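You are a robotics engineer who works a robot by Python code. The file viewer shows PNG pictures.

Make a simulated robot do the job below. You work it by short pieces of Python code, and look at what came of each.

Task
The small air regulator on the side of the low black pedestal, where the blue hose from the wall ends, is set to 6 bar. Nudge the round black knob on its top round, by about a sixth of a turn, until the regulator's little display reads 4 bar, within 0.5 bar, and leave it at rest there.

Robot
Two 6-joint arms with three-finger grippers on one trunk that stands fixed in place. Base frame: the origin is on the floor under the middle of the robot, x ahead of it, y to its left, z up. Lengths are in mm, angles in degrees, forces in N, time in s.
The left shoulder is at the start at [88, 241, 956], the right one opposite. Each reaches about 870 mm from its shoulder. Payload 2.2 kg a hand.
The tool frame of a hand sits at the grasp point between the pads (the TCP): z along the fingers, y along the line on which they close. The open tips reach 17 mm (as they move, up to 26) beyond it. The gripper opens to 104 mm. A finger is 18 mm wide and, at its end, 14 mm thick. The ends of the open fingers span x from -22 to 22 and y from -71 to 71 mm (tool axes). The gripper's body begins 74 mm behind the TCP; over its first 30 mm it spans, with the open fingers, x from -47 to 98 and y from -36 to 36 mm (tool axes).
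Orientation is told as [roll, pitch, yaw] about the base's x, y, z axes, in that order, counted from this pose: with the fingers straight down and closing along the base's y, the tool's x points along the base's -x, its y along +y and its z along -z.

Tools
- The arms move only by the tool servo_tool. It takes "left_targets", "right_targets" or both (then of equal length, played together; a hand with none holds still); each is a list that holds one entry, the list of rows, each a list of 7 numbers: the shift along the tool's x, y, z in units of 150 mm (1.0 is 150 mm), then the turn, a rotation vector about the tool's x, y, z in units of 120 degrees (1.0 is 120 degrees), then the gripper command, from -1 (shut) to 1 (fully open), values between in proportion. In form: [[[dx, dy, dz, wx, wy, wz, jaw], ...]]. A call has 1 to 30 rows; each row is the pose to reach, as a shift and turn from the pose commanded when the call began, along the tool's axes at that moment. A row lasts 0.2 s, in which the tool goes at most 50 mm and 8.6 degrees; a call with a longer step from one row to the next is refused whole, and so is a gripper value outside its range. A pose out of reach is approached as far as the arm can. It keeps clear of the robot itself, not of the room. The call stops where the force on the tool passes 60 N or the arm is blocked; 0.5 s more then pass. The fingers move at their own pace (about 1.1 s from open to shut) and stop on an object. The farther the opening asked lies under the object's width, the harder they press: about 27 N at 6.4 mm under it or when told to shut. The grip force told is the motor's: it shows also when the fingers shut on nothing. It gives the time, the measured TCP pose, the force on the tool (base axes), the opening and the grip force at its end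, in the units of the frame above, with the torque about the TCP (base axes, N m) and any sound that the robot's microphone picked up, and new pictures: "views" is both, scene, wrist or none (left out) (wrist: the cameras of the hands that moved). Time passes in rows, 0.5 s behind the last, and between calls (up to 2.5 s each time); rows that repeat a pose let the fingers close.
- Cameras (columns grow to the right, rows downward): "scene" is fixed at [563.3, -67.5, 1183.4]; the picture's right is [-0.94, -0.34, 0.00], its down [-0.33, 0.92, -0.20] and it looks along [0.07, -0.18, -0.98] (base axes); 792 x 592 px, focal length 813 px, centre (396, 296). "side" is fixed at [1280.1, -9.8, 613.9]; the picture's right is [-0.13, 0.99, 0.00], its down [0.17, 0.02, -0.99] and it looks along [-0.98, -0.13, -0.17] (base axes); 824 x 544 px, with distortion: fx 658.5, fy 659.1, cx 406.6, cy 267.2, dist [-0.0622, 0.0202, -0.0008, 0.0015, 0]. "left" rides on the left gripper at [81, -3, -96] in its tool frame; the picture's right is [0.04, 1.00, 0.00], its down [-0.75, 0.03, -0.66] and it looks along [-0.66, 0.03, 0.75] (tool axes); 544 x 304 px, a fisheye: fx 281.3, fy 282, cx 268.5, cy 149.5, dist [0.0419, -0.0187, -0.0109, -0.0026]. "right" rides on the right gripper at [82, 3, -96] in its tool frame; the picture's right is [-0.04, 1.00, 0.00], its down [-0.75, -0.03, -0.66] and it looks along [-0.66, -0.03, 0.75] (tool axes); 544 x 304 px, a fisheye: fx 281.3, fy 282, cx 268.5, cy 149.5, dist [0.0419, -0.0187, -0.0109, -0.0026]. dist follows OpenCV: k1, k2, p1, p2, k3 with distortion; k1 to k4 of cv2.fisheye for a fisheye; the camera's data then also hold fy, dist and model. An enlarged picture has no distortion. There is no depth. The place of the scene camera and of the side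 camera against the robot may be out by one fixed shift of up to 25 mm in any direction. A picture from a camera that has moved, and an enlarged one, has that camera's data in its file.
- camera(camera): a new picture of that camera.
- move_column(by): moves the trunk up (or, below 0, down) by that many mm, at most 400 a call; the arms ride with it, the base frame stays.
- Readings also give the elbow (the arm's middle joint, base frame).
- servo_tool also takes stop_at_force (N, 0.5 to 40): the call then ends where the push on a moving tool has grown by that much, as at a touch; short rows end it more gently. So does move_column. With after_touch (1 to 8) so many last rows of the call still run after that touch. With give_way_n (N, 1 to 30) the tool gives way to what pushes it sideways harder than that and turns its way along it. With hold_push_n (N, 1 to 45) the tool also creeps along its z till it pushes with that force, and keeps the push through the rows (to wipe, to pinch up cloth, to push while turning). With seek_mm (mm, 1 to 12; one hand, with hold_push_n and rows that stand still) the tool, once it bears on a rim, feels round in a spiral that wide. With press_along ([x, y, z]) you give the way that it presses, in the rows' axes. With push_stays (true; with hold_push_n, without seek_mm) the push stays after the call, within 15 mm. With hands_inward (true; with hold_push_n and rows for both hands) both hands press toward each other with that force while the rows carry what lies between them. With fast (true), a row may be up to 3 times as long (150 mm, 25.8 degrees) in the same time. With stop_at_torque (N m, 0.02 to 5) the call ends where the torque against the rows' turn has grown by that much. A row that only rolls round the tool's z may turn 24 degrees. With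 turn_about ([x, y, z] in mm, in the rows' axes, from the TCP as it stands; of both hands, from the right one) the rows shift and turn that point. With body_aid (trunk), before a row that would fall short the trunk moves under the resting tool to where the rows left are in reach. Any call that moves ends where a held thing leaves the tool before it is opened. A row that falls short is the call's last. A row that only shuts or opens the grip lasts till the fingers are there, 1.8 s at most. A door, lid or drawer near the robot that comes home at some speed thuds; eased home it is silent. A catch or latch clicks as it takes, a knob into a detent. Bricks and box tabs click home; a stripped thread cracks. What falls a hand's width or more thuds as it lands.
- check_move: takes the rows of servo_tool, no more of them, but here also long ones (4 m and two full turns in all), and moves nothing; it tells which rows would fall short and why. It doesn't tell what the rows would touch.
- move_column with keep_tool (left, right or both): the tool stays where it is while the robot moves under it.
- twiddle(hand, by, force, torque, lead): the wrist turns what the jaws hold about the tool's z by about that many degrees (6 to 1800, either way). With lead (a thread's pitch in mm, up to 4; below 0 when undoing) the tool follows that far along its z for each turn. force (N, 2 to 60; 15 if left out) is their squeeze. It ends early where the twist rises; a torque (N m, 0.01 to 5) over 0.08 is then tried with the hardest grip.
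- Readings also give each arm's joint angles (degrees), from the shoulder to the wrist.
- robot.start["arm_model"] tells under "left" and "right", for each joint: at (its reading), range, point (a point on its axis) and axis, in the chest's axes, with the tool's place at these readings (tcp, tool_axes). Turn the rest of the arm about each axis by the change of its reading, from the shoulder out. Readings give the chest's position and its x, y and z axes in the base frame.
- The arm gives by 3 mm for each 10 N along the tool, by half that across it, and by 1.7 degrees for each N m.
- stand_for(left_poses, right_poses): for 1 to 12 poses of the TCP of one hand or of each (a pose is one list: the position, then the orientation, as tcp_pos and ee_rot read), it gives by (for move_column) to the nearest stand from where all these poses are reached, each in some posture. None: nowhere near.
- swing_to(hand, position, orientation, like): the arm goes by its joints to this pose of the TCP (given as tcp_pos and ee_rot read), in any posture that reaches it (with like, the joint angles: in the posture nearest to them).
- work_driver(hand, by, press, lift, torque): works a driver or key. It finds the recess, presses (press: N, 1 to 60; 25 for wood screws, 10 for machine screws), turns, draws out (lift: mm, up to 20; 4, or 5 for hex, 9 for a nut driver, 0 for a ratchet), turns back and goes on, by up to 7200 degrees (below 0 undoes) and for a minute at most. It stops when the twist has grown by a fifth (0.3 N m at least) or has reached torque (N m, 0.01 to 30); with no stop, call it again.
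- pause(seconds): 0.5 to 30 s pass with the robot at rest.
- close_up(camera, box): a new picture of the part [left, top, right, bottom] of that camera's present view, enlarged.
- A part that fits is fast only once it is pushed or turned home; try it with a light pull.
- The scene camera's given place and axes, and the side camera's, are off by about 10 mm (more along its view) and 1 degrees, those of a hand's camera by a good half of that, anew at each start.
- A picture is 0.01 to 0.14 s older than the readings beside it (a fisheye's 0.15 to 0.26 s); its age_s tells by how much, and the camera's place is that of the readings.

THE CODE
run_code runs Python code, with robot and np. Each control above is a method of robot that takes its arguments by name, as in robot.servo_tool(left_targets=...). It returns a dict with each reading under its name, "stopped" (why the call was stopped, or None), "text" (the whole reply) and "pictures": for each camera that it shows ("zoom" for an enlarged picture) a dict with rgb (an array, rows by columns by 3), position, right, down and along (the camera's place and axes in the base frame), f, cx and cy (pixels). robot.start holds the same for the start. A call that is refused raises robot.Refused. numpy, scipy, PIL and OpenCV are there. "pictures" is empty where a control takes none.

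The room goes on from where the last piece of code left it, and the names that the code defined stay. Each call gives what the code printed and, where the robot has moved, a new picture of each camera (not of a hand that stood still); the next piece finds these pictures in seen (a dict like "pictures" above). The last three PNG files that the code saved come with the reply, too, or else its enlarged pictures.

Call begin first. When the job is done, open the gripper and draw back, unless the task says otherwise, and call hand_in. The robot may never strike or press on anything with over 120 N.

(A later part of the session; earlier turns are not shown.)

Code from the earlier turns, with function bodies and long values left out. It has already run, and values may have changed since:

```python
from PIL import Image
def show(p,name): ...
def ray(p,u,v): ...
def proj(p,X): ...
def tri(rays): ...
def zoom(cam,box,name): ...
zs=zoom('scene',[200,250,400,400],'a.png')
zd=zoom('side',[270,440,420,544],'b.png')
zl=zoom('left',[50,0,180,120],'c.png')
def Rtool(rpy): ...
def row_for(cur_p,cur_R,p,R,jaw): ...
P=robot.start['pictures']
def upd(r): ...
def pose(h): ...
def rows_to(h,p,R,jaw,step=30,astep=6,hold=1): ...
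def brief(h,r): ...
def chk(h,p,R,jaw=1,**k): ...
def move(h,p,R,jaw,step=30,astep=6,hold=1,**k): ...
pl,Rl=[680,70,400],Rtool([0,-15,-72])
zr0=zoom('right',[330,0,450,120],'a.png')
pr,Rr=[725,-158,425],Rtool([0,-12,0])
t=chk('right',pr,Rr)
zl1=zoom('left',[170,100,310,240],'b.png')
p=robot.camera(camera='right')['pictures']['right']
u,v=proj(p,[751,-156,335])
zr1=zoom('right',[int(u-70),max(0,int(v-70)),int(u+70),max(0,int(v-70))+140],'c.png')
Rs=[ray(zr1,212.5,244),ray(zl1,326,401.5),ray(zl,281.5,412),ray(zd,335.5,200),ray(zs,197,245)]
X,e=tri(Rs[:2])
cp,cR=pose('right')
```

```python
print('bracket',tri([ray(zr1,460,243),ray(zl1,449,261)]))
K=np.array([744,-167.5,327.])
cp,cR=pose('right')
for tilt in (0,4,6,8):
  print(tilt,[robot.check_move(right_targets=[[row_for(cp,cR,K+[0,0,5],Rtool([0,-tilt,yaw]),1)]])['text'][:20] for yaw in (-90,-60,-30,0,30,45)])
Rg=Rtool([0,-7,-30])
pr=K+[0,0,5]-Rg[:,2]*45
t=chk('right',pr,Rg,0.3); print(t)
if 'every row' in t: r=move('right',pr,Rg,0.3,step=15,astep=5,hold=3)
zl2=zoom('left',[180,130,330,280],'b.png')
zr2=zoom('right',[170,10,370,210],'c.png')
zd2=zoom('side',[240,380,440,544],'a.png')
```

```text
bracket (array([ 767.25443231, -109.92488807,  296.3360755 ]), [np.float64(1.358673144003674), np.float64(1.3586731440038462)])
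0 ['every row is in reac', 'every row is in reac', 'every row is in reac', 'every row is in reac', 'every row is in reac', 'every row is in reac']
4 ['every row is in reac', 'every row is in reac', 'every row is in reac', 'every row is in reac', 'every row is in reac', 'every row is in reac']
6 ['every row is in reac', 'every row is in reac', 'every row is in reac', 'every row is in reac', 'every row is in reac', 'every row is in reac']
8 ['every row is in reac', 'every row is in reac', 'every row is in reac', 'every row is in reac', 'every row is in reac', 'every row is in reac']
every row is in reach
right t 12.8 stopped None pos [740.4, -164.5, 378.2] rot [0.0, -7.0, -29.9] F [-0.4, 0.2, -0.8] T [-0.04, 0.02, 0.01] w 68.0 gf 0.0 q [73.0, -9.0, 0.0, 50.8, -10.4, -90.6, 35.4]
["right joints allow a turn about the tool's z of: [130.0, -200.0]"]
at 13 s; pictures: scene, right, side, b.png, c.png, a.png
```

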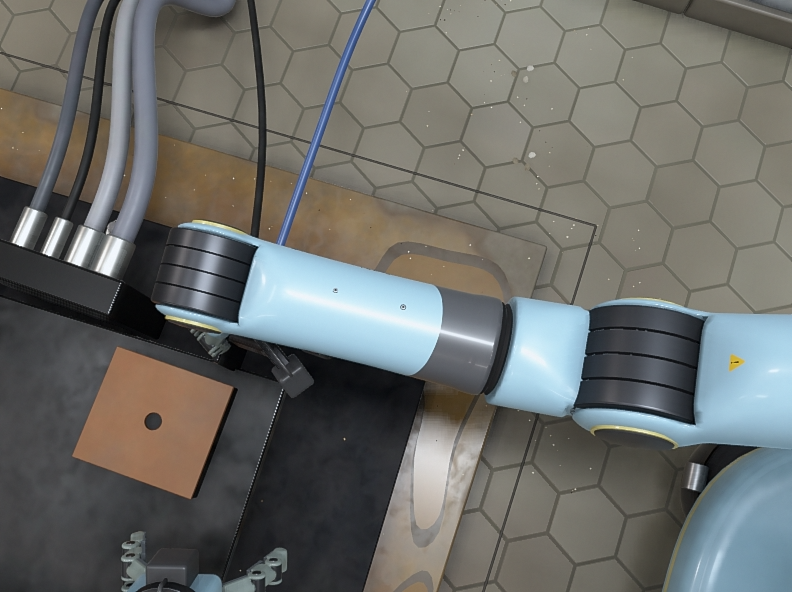

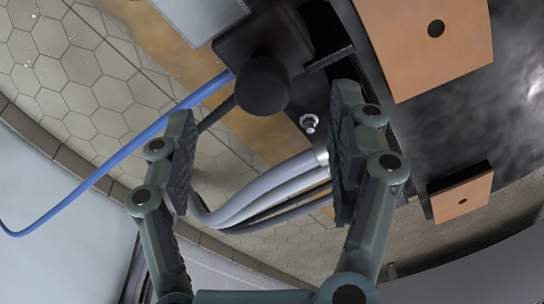

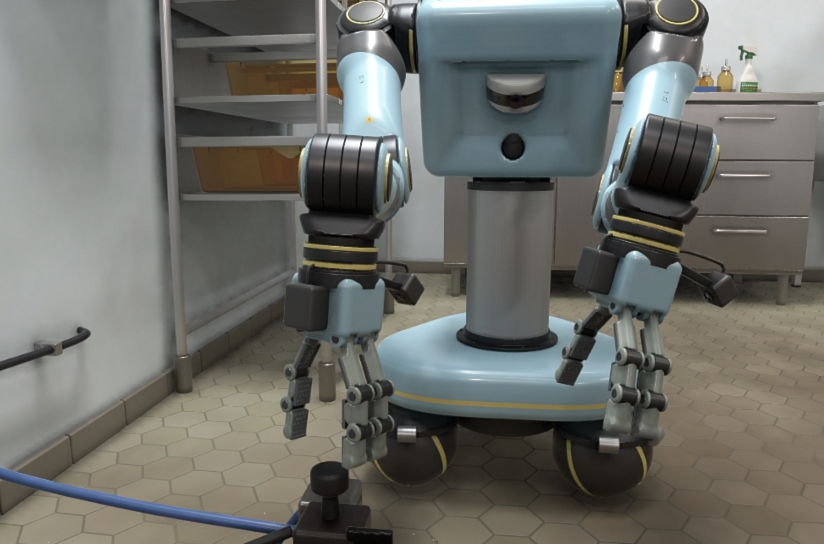

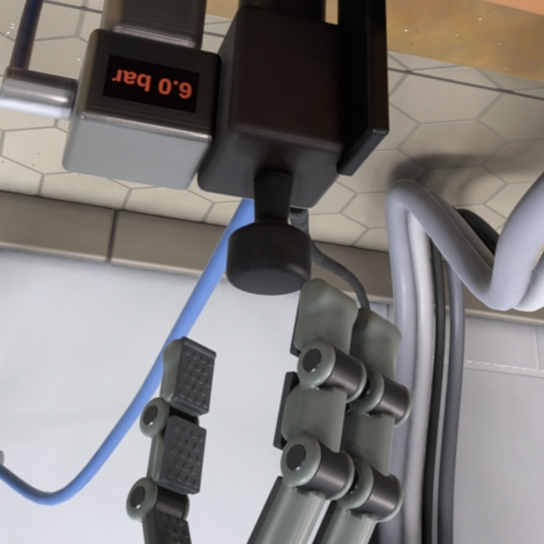

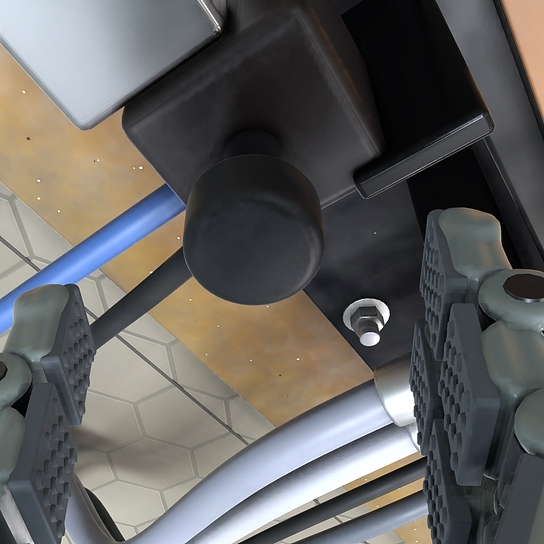

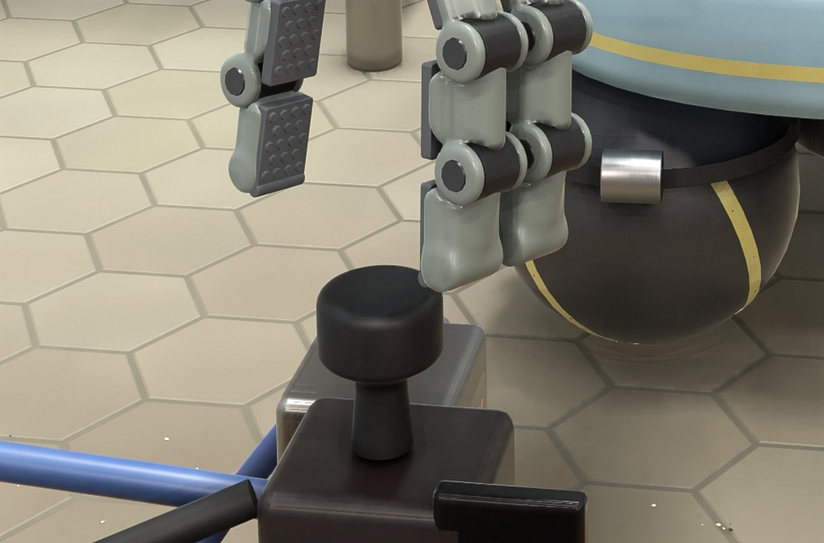

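```python
cp,cR=pose('right')
kr=[ray(zr2,254,229.5),ray(zl2,269,259),ray(zd2,380,324)]
fr=[ray(zr2,84,315),ray(zl2,199,345),ray(zd2,280,188)]
for idx in ([0,1],[0,2],[1,2],[0,1,2]):
    a,e=tri([kr[i] for i in idx]); b,e2=tri([fr[i] for i in idx])
    print(idx,'knob',a.round(1),np.round(e,1),'in tool',(cR.T@(a-cp)).round(1),'tip in tool',(cR.T@(b-cp)).round(1),np.round(e2,1))
print(tri([kr[0],Rs[0],kr[1]]))
```

```text
[0, 1] knob [ 743.2 -169.2  327.1] [0. 0.] in tool [ 1.5 -2.7 51.3] tip in tool [ -2.8 -39.7  24.3] [0.4 0.4]
[0, 2] knob [ 740.7 -159.6  327.5] [8.8 8.8] in tool [ 8.4  4.4 50. ] tip in tool [  5.8 -31.7  19.3] [6.7 6.7]
[1, 2] knob [ 740.7 -153.2  329.1] [4.7 4.7] in tool [11.4 10.  48. ] tip in tool [  7.6 -27.   20.3] [2.4 2.4]
[0, 1, 2] knob [ 740.6 -159.7  329.1] [8.1 1.9 9.5] in tool [ 8.1  4.3 48.5] tip in tool [  5.4 -31.4  19.4] [6.9 0.6 6.5]
(array([ 743.29843109, -168.2923613 ,  328.03961505]), [np.float64(0.8171334129270962), np.float64(1.2601209427406495), np.float64(0.6588842868674294)])
at 13 s; pictures: none, as the robot has not moved
```

```python
K=np.array([743.3,-166.8,327.5])
Rg=Rtool([0,0,-30])
t=chk('right',K+[0,0,45],Rg,0.3); print(t)
r=move('right',K+[0,0,45],Rg,0.3,step=10,astep=3,hold=2)
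t=chk('right',K+[0,0,6],Rg,0.3,step=5); print(t)
if 'every row' in t: r=move('right',K+[0,0,6],Rg,0.3,step=5,hold=2,stop_at_force=5)
zl3=zoom('left',[180,130,330,280],'b.png')
zr3=zoom('right',[150,40,390,280],'c.png')
zd3=zoom('side',[240,380,440,544],'a.png')
```

```text
every row is in reach
right t 14.0 stopped None pos [742.7, -166.5, 371.9] rot [0.1, 0.0, -29.8] F [0.5, 0.5, -0.6] T [-0.02, -0.01, 0.01] w 68.0 gf 0.1 q [80.1, -6.9, 0.0, 37.1, -4.1, -89.5, 35.4]
["right joints allow a turn about the tool's z of: [130.0, -200.0]"]
every row is in reach
right t 16.2 stopped None pos [743.9, -166.7, 334.1] rot [0.1, 0.0, -29.8] F [-0.5, -0.4, -0.5] T [-0.01, -0.01, 0.0] w 68.0 gf 0.0 q [84.3, -6.5, 0.0, 22.1, -3.5, -78.6, 36.1]
["right joints allow a turn about the tool's z of: [130.0, -210.0]"]
at 16 s; pictures: scene, right, side, b.png, c.png, a.png
```

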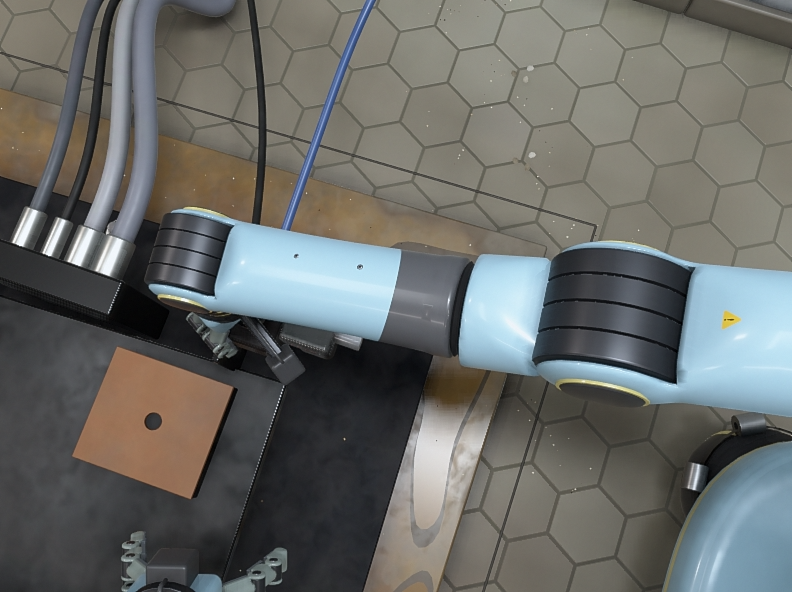

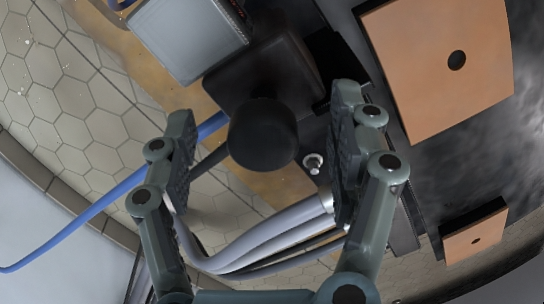

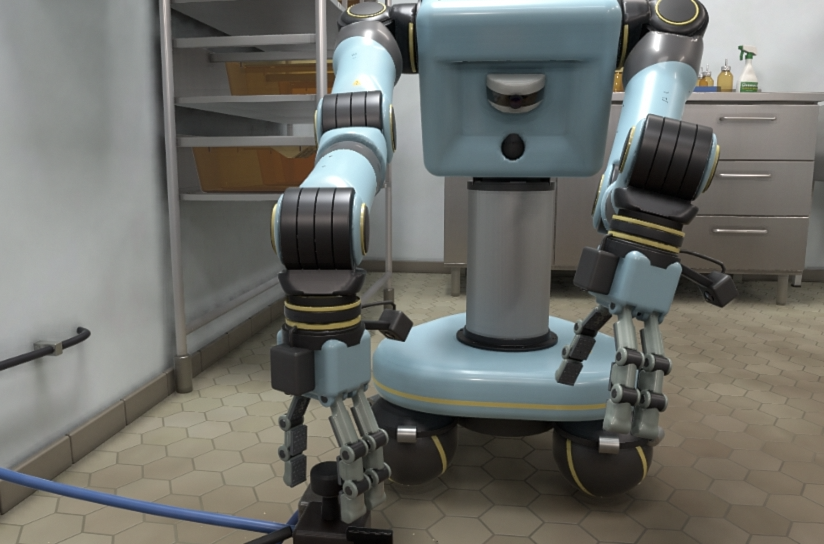

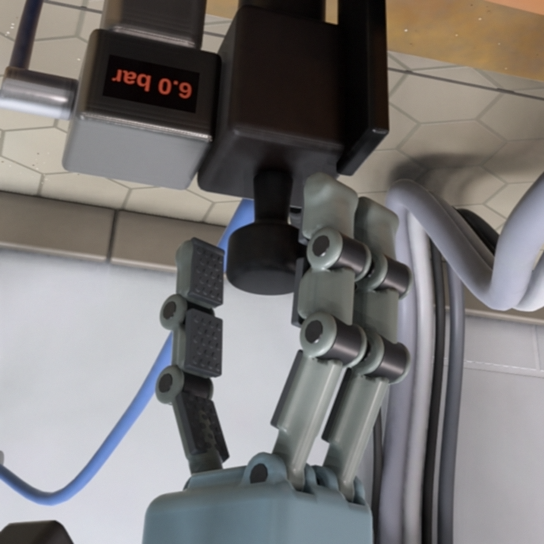

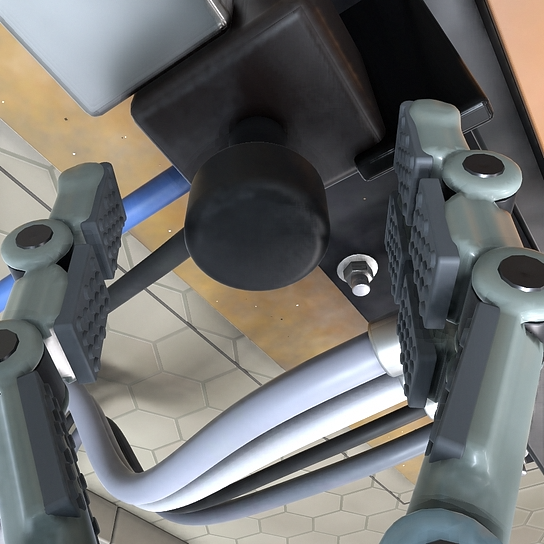

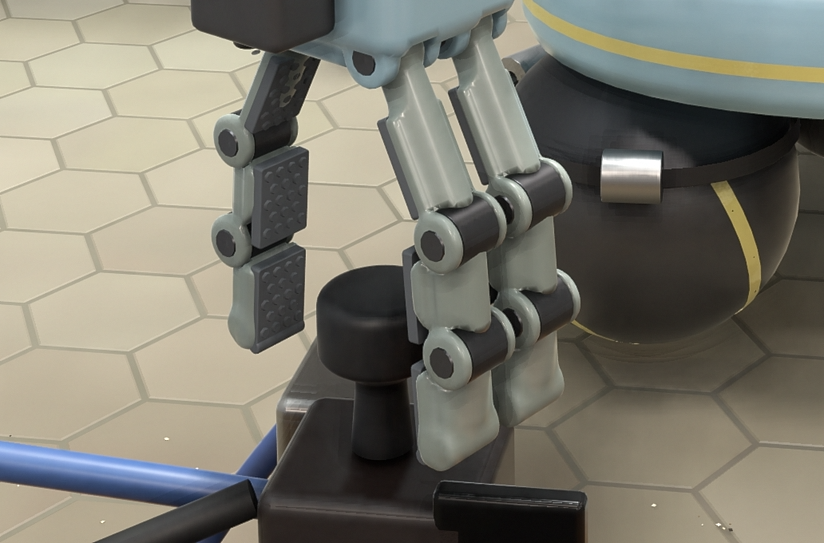

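```python
def jw(w): return 2*w/104-1
r=upd(robot.servo_tool(right_targets=[[[0,0,-3/150,0,0,0,jw(42)]]*5])); brief('right',r)
zl3=zoom('left',[205,150,305,250],'b.png')
zr3=zoom('right',[180,50,360,230],'c.png')
zd3=zoom('side',[270,440,400,544],'a.png')
```

```text
right t 17.3 stopped None pos [742.6, -166.9, 336.9] rot [0.1, 0.0, -29.8] F [0.7, 0.5, 0.0] T [0.03, -0.02, 0.02] w 42.1 gf 0.1 q [83.9, -6.6, 0.0, 23.5, -3.6, -79.6, 36.0]
["right joints allow a turn about the tool's z of: [130.0, -200.0]"]
at 17 s; pictures: scene, right, side, b.png, c.png, a.png
```

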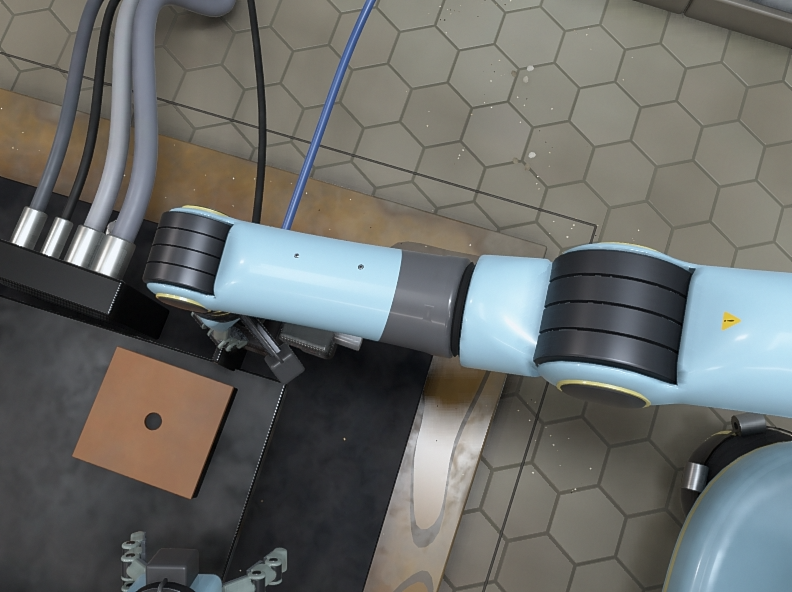

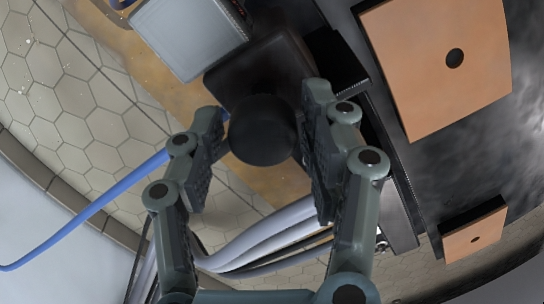

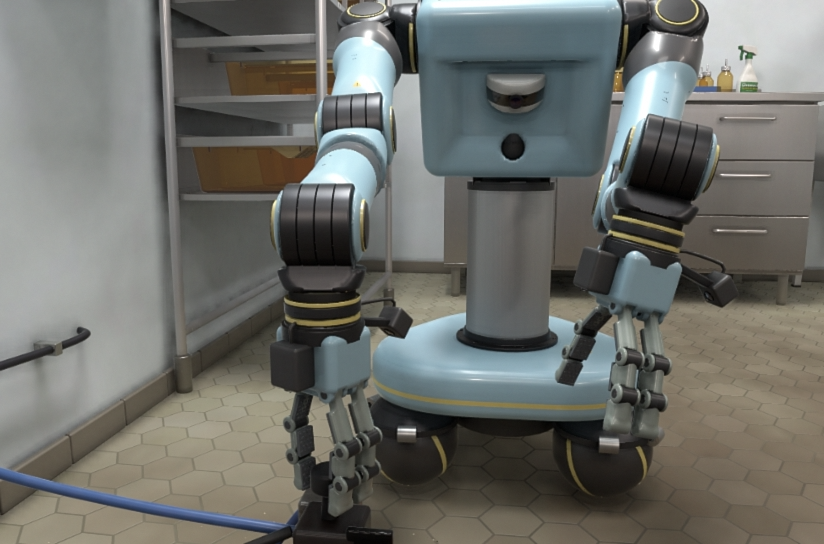

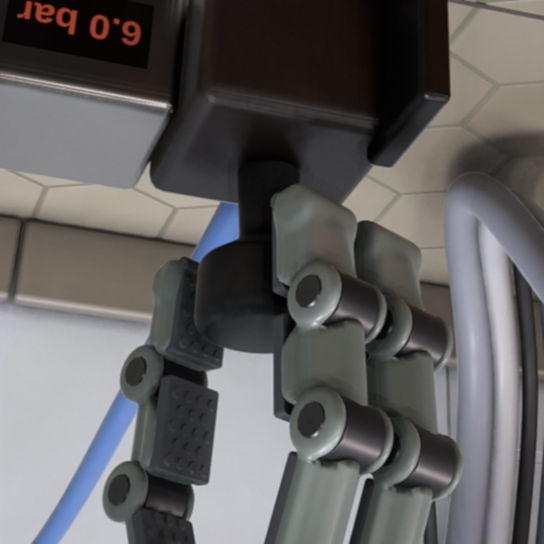

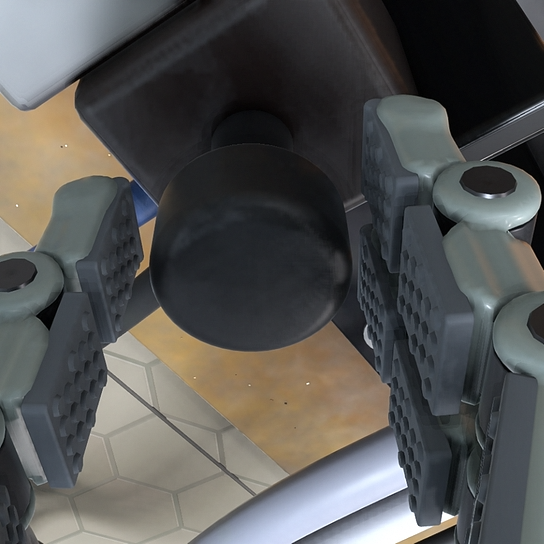

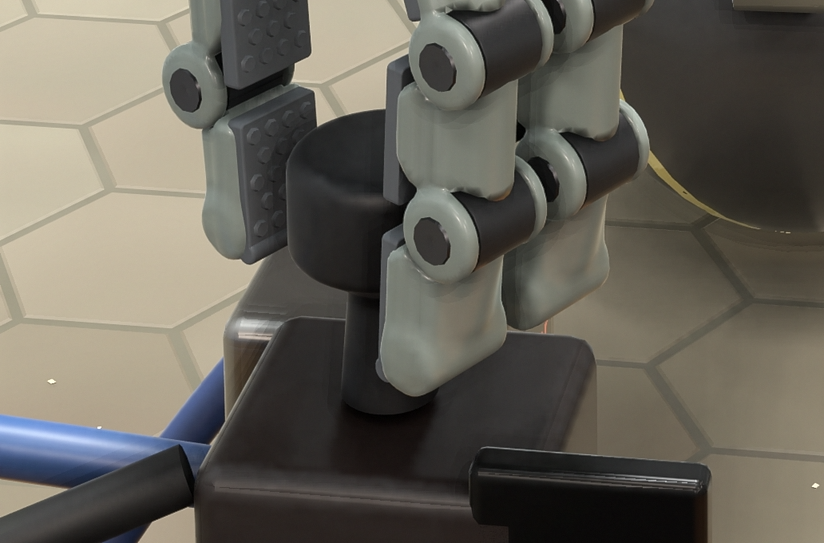

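```python
cp,cR=pose('right')
a,e=tri([ray(zr3,251,248),kr[1]]); print(a,e,cR.T@(a-cp))
b,e=tri([ray(zr3,131,212),ray(zl3,203,266)]); print('tip',e,cR.T@(b-cp))
r=upd(robot.servo_tool(right_targets=[[[0,0,0,0,0,0,jw(w)] for w in (38,34,30,30,30,30,30)]])); brief('right',r); print(r.get('right_mean force'))
zl4=zoom('left',[180,130,330,280],'b.png')
zr4=zoom('right',[180,50,360,230],'c.png')
```

```text
[ 742.90671979 -169.52399228  326.72902881] [np.float64(0.4432468072265661), np.float64(0.4432468072265731)] [-1.57021668 -2.14232655 10.16724761]
tip [np.float64(0.22127505571141098), np.float64(0.22127505571139836)] [ -2.47193882 -24.89216557  24.65401605]
right t 19.1 stopped None pos [744.0, -166.7, 337.5] rot [0.1, 0.0, -29.8] F [2.2, 0.2, 1.1] T [-0.03, -0.02, 0.0] w 32.5 gf 10.5 q [84.3, -6.6, 0.0, 22.7, -3.5, -79.3, 36.0]
["right joints allow a turn about the tool's z of: [130.0, -200.0]"]
[1.02, 0.59, 0.52]
at 19 s; pictures: scene, right, side, b.png, c.png
```

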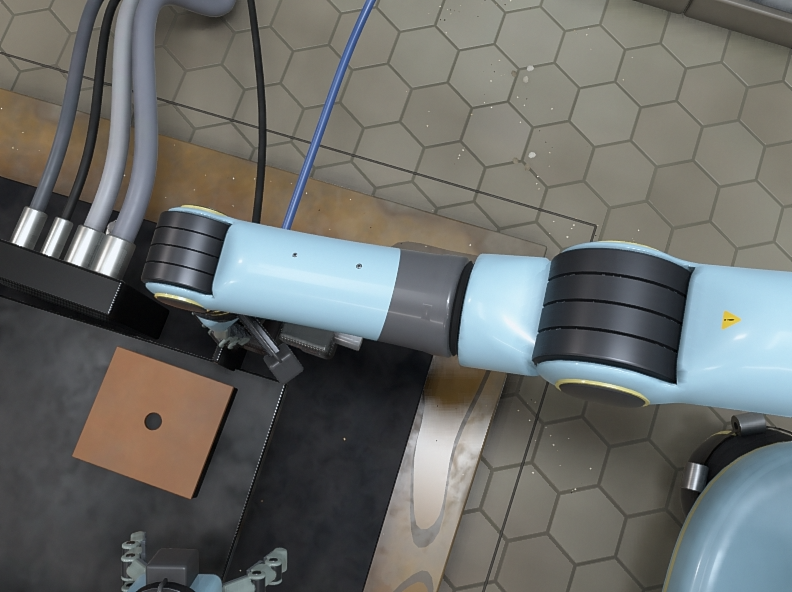

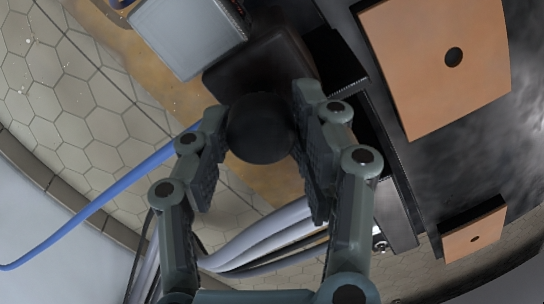

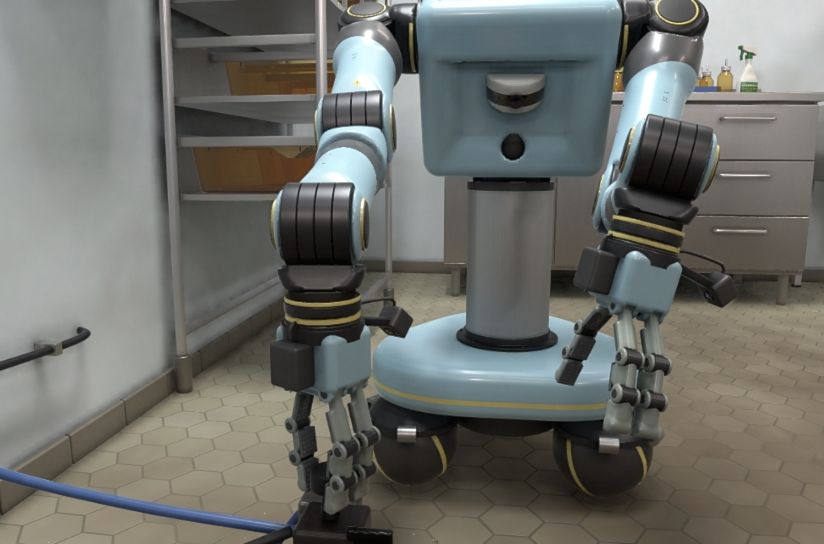

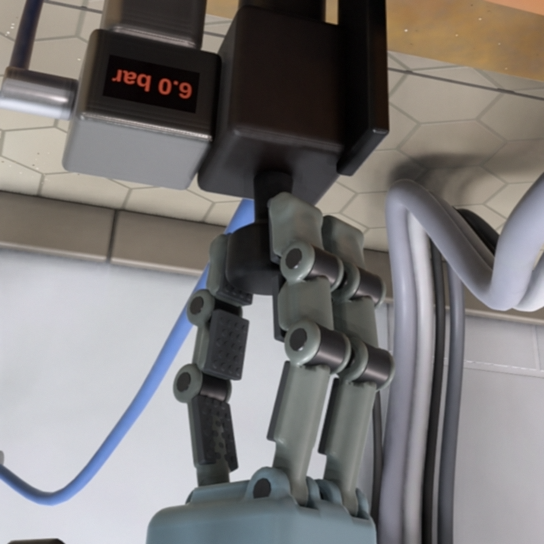

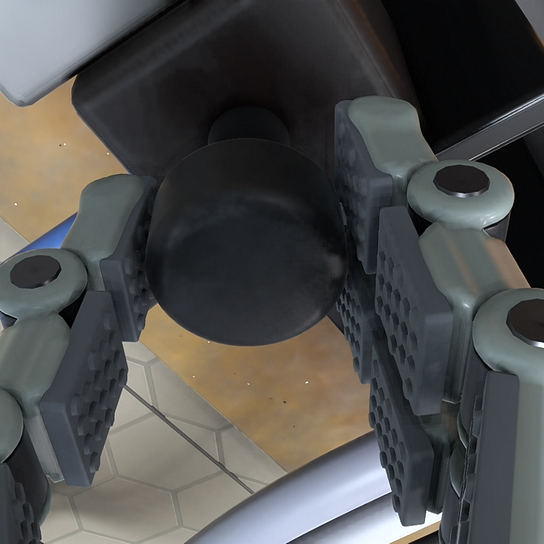

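```python
def turn(deg,w=30,step=3):
    n=max(1,int(np.ceil(abs(deg)/step)))
    rows=[[0,0,0,0,0,-deg*i/n/120,jw(w)] for i in range(1,n+1)]
    rows+=[rows[-1]]*2
    r=upd(robot.servo_tool(right_targets=[rows],stop_at_torque=0.4)); brief('right',r); return r
def disp(name='b.png'):
    p=robot.close_up(camera='left',box=[185,120,285,220])['pictures']['zoom']
    Image.fromarray(p['rgb'][::-1,::-1]).save(name)
turn(15); disp()
```

```text
right t 20.6 stopped None pos [744.9, -165.5, 338.2] rot [0.1, -0.1, -15.2] F [3.6, 2.2, 0.7] T [0.0, -0.04, -0.07] w 32.5 gf 10.4 q [84.0, -6.6, 0.0, 23.3, -3.7, -79.4, 21.4]
["right joints allow a turn about the tool's z of: [150.0, -190.0]"]
at 21 s; pictures: scene, right, side, b.png
```

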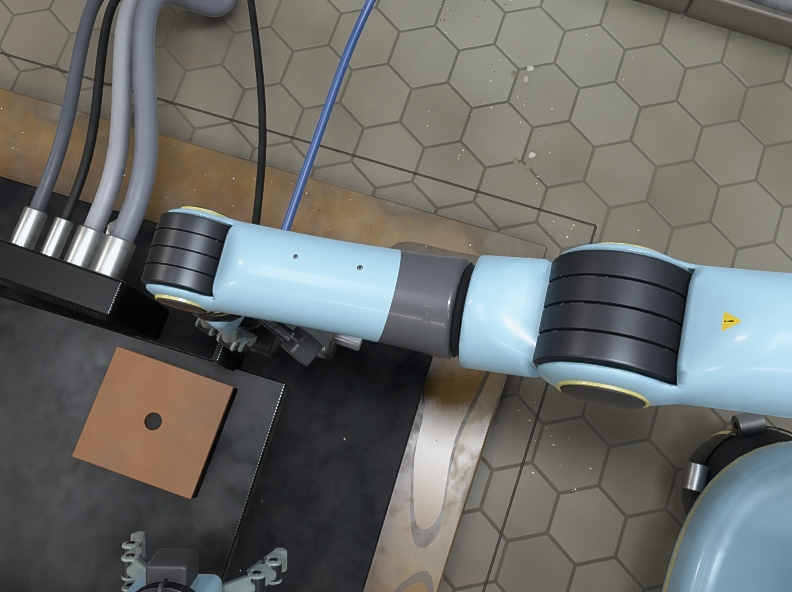

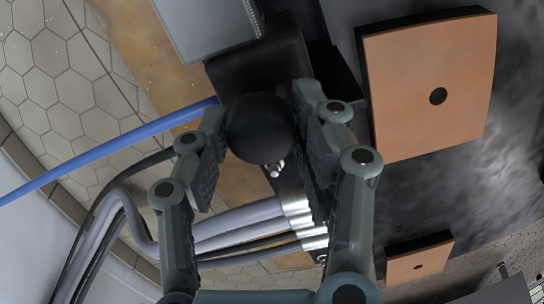

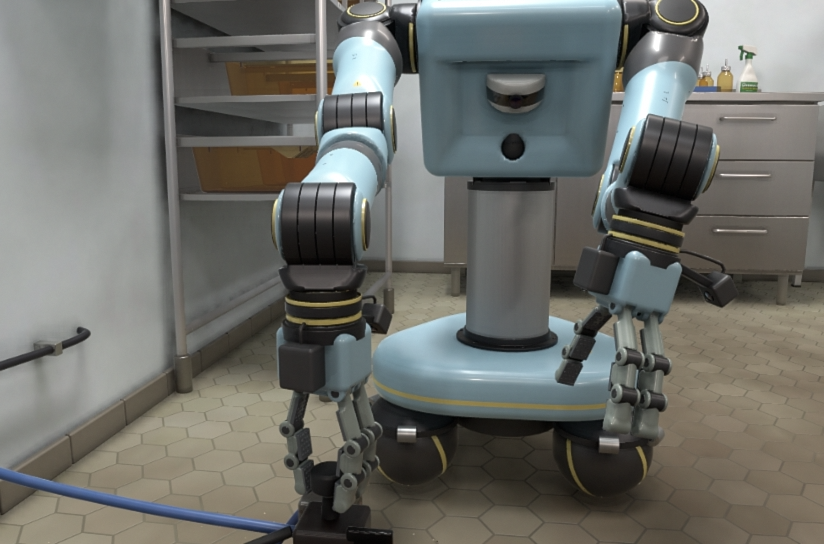

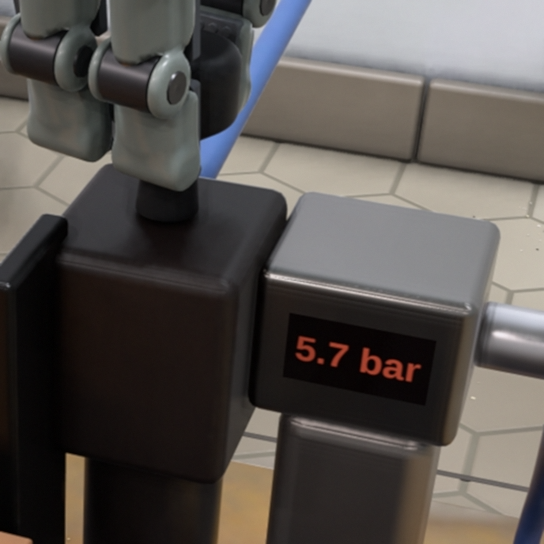

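```python
turn(25); disp()
```

```text
right t 23.0 stopped None pos [744.2, -165.0, 337.8] rot [0.1, -0.2, 9.8] F [4.8, 4.7, 0.5] T [0.22, -0.08, -0.07] w 32.5 gf 10.3 q [83.6, -6.7, 0.0, 24.0, -3.7, -79.6, -3.6]
["right joints allow a turn about the tool's z of: [170.0, -160.0]"]
at 23 s; pictures: scene, right, side, b.png
```

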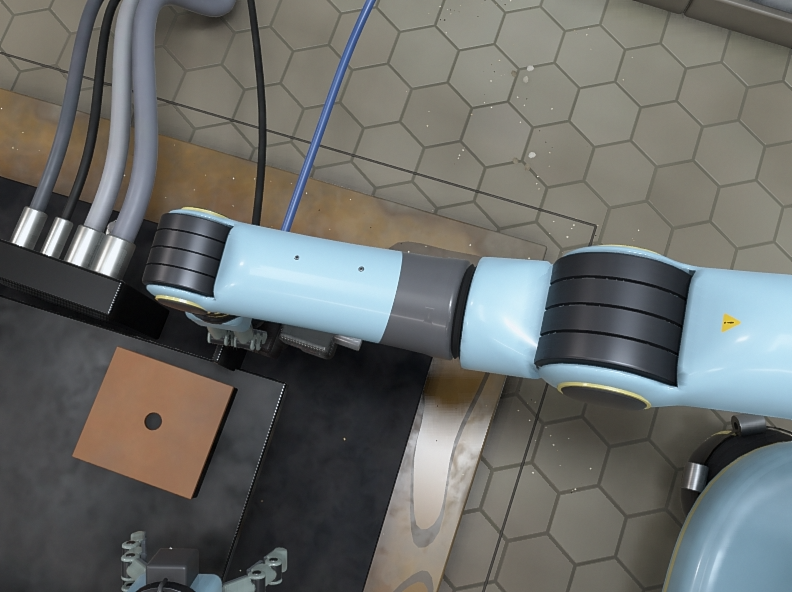

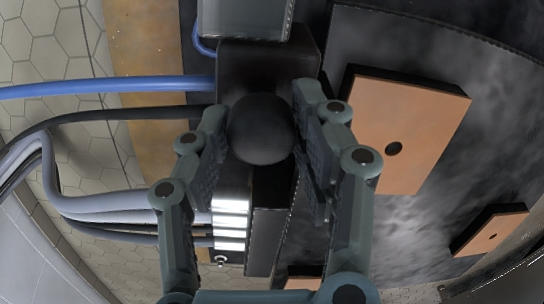

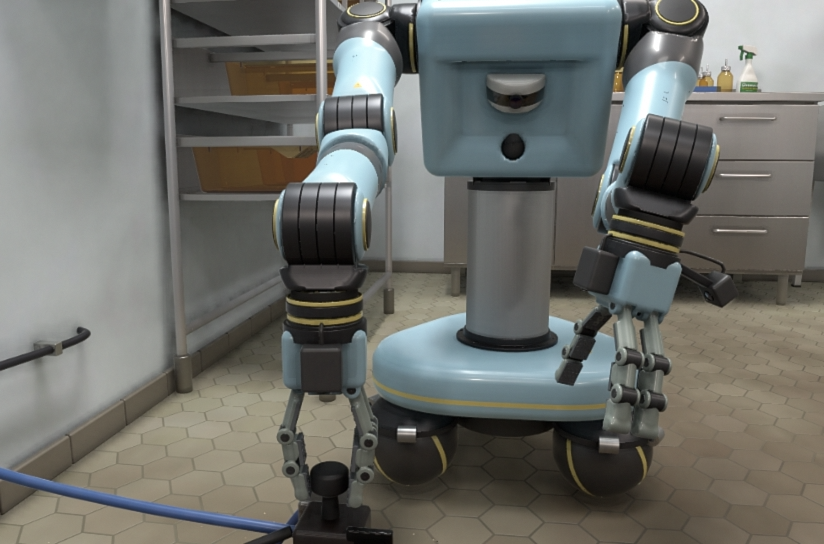

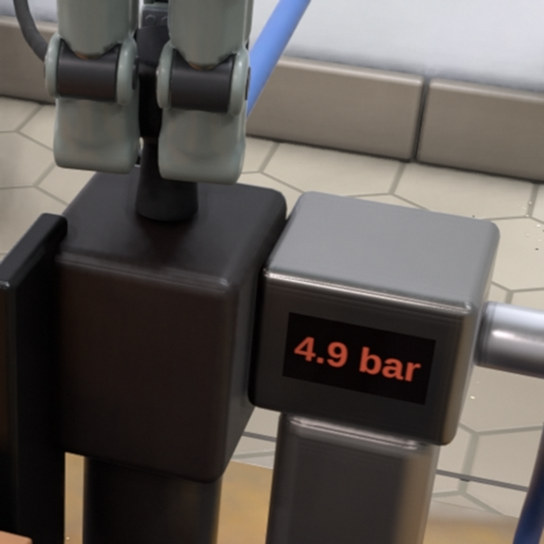

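```python
cp,cR=pose('right'); d=cR.T@np.array([0.8,0.8,0])/150
n=9
rows=[[d[0]*min(1,i/3),d[1]*min(1,i/3),0,0,0,-26*i/n/120,jw(30)] for i in range(1,n+1)]; rows+=[rows[-1]]*2
r=upd(robot.servo_tool(right_targets=[rows],stop_at_torque=0.4)); brief('right',r); disp()
```

```text
right t 25.2 stopped None pos [745.2, -164.5, 337.6] rot [0.3, 0.0, 35.7] F [-0.6, 5.4, 2.4] T [0.06, 0.01, -0.1] w 32.5 gf 9.6 q [85.0, -6.7, 0.0, 21.3, -3.4, -78.7, -29.4]
["right joints allow a turn about the tool's z of: [200.0, -140.0]"]
at 25 s; pictures: scene, right, side, b.png
```

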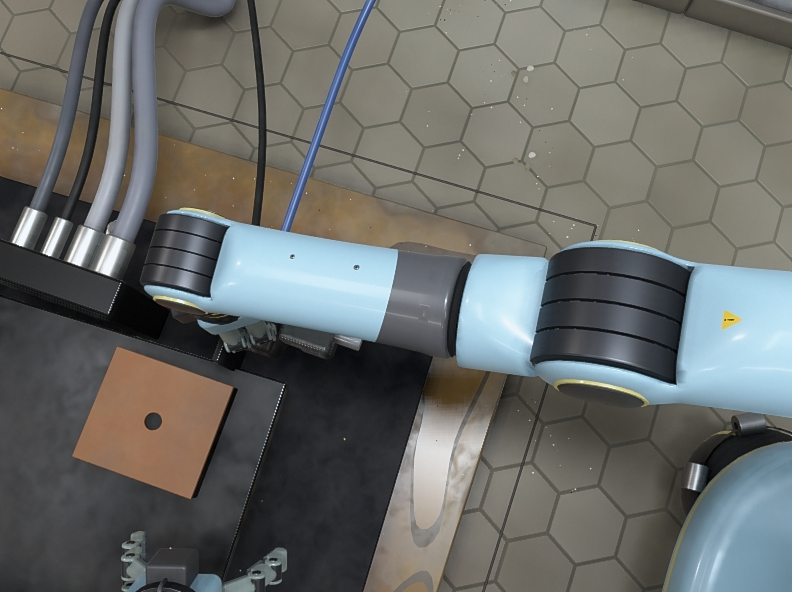

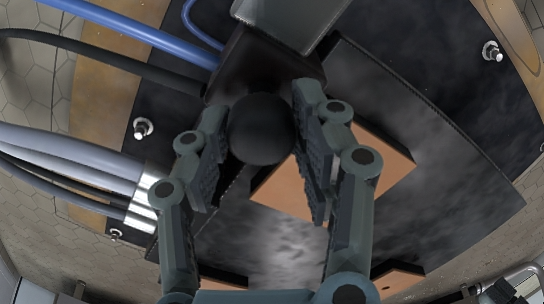

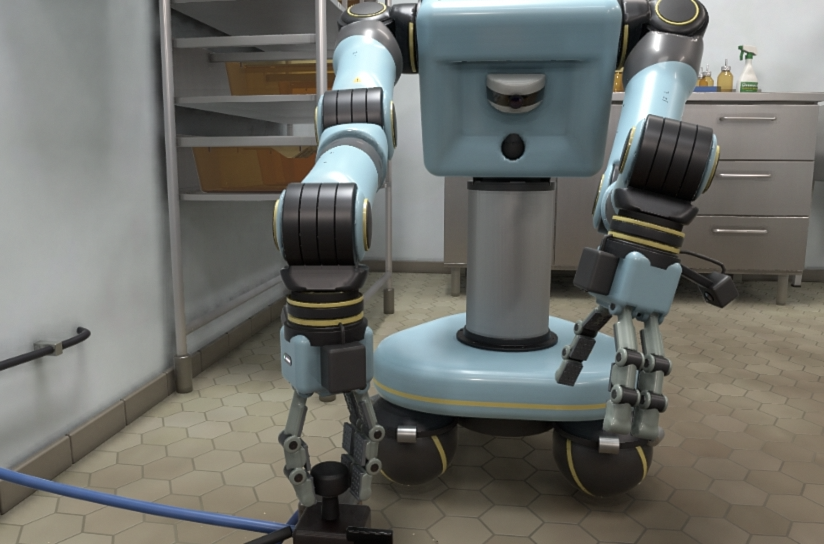

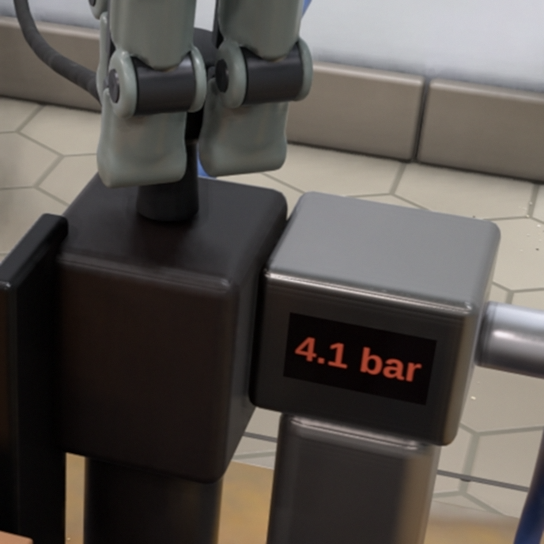

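```python
turn(3); disp('a.png')
r=upd(robot.servo_tool(right_targets=[[[0,0,0,0,0,0,jw(w)] for w in (35,42,55,66,66,66)]])); brief('right',r); disp('b.png')
```

```text
right t 25.9 stopped None pos [745.1, -164.4, 337.6] rot [0.3, 0.0, 38.6] F [0.7, 5.9, 1.0] T [0.21, 0.08, -0.08] w 32.5 gf 9.8 q [84.8, -6.8, 0.0, 21.7, -3.5, -78.9, -32.3]
["right joints allow a turn about the tool's z of: [200.0, -140.0]"]
right t 28.8 stopped None pos [743.0, -163.8, 337.3] rot [0.3, 0.1, 38.6] F [0.9, -0.4, -0.1] T [0.02, 0.03, 0.0] w 66.5 gf 0.0 q [85.3, -6.8, 0.0, 20.6, -3.5, -78.5, -32.1]
["right joints allow a turn about the tool's z of: [200.0, -140.0]"]
at 29 s; pictures: scene, right, side, a.png, b.png
```

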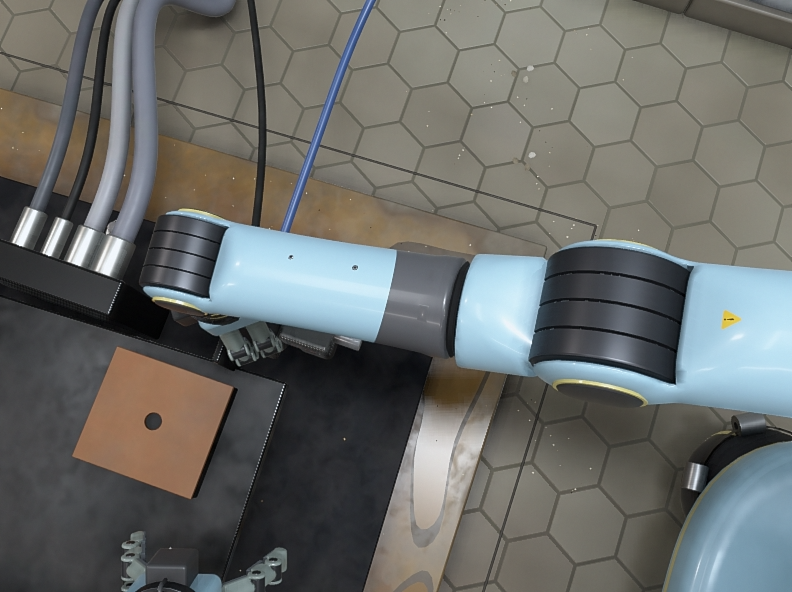

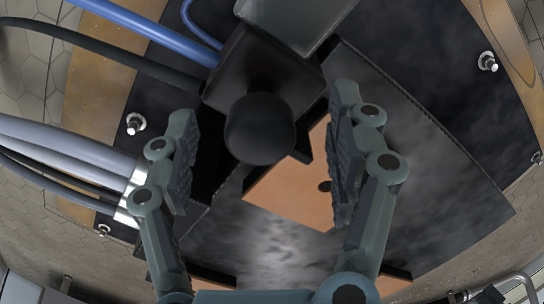

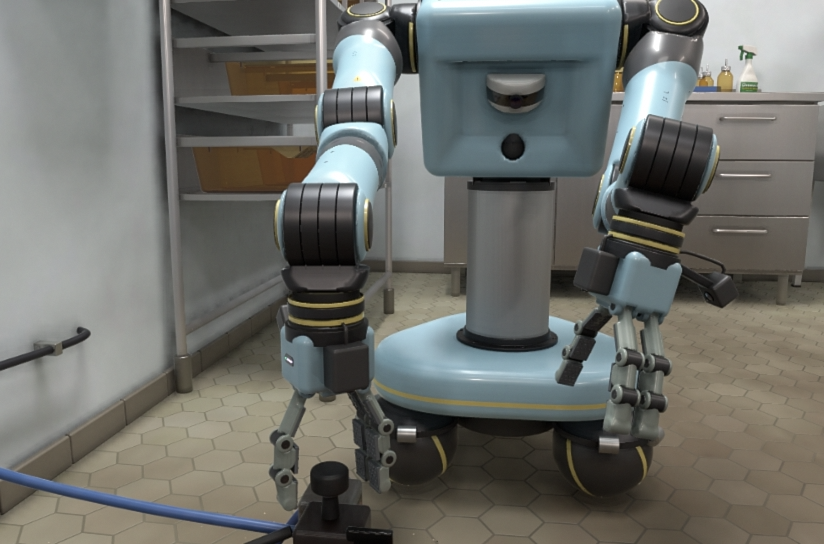

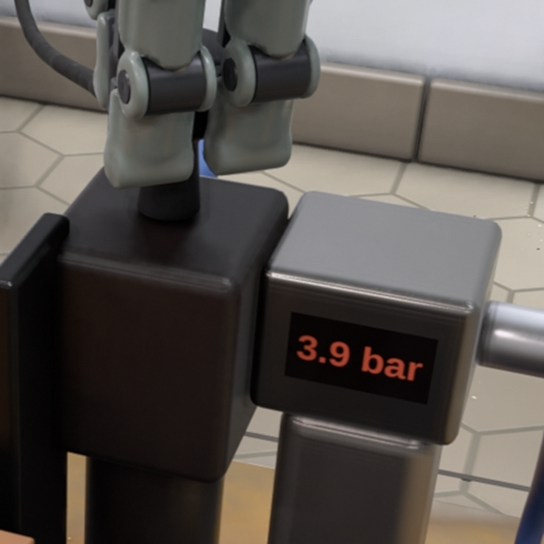

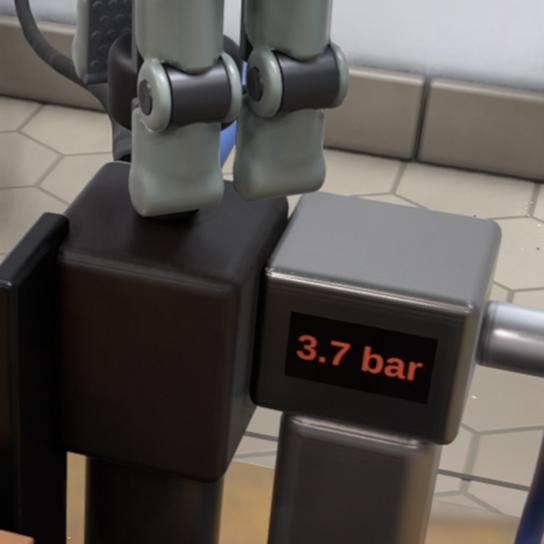

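```python
upd(robot.pause(seconds=3)); disp('a.png')
upd(robot.pause(seconds=6)); disp('b.png')
```

```text
at 38 s; pictures: scene, side, a.png, b.png
```

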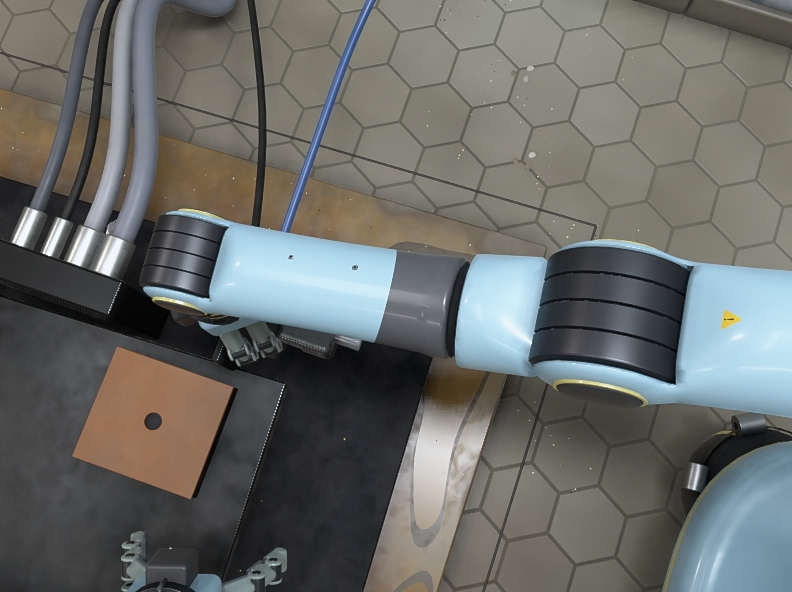

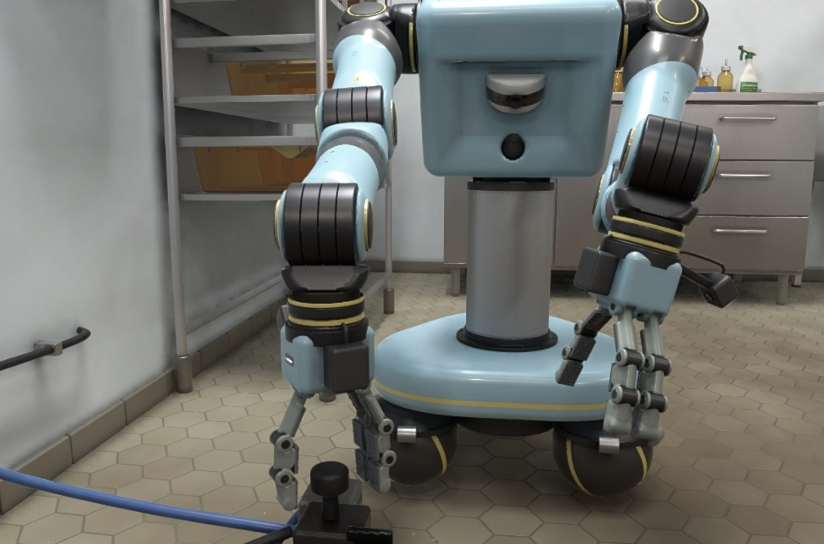

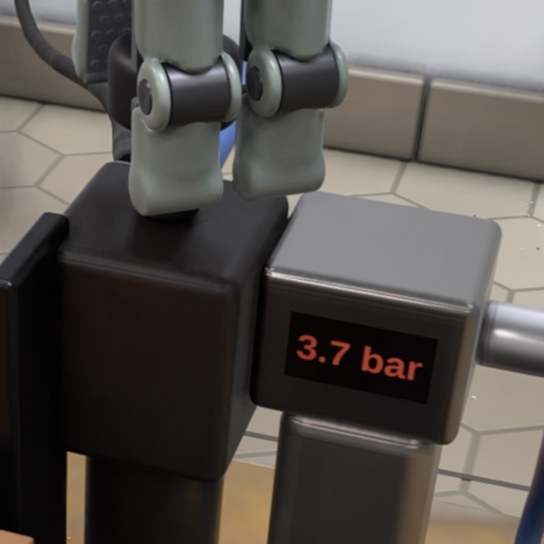

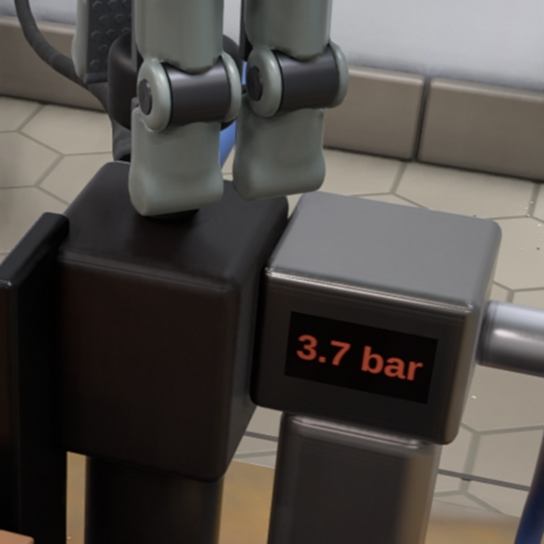

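```python
cp,cR=pose('right'); d=cR.T@np.array([0.7,0.0,0])/150
r=upd(robot.servo_tool(right_targets=[[[d[0],d[1],0,0,0,0,jw(w)] for w in (55,44,38,34,30,30,30,30)]])); brief('right',r)
turn(-9); upd(robot.pause(seconds=3)); disp('a.png')
r=upd(robot.servo_tool(right_targets=[[[0,0,0,0,0,0,jw(w)] for w in (35,42,55,66,66,66)]])); brief('right',r)
upd(robot.pause(seconds=3)); disp('b.png')
```

```text
right t 40.5 stopped None pos [744.5, -164.6, 336.7] rot [0.6, 0.2, 39.0] F [-7.0, 4.2, 0.9] T [-0.02, 0.03, -0.01] w 32.9 gf 10.4 q [86.1, -6.7, 0.0, 18.9, -3.3, -77.7, -32.6]
["right joints allow a turn about the tool's z of: [200.0, -140.0]"]
right t 41.7 stopped None pos [744.5, -164.8, 336.8] rot [0.2, -0.1, 30.0] F [-1.9, 3.4, -1.2] T [0.17, 0.11, 0.03] w 32.9 gf 10.2 q [84.2, -6.7, 0.0, 22.8, -3.5, -79.2, -23.7]
["right joints allow a turn about the tool's z of: [190.0, -150.0]"]
right t 47.0 stopped None pos [744.6, -164.3, 336.7] rot [0.2, 0.0, 29.8] F [0.3, 0.3, 0.7] T [-0.02, 0.0, 0.01] w 66.5 gf 0.1 q [84.6, -6.8, 0.0, 21.8, -3.6, -78.8, -23.5]
["right joints allow a turn about the tool's z of: [190.0, -140.0]"]
at 50 s; pictures: scene, right, side, a.png, b.png
```

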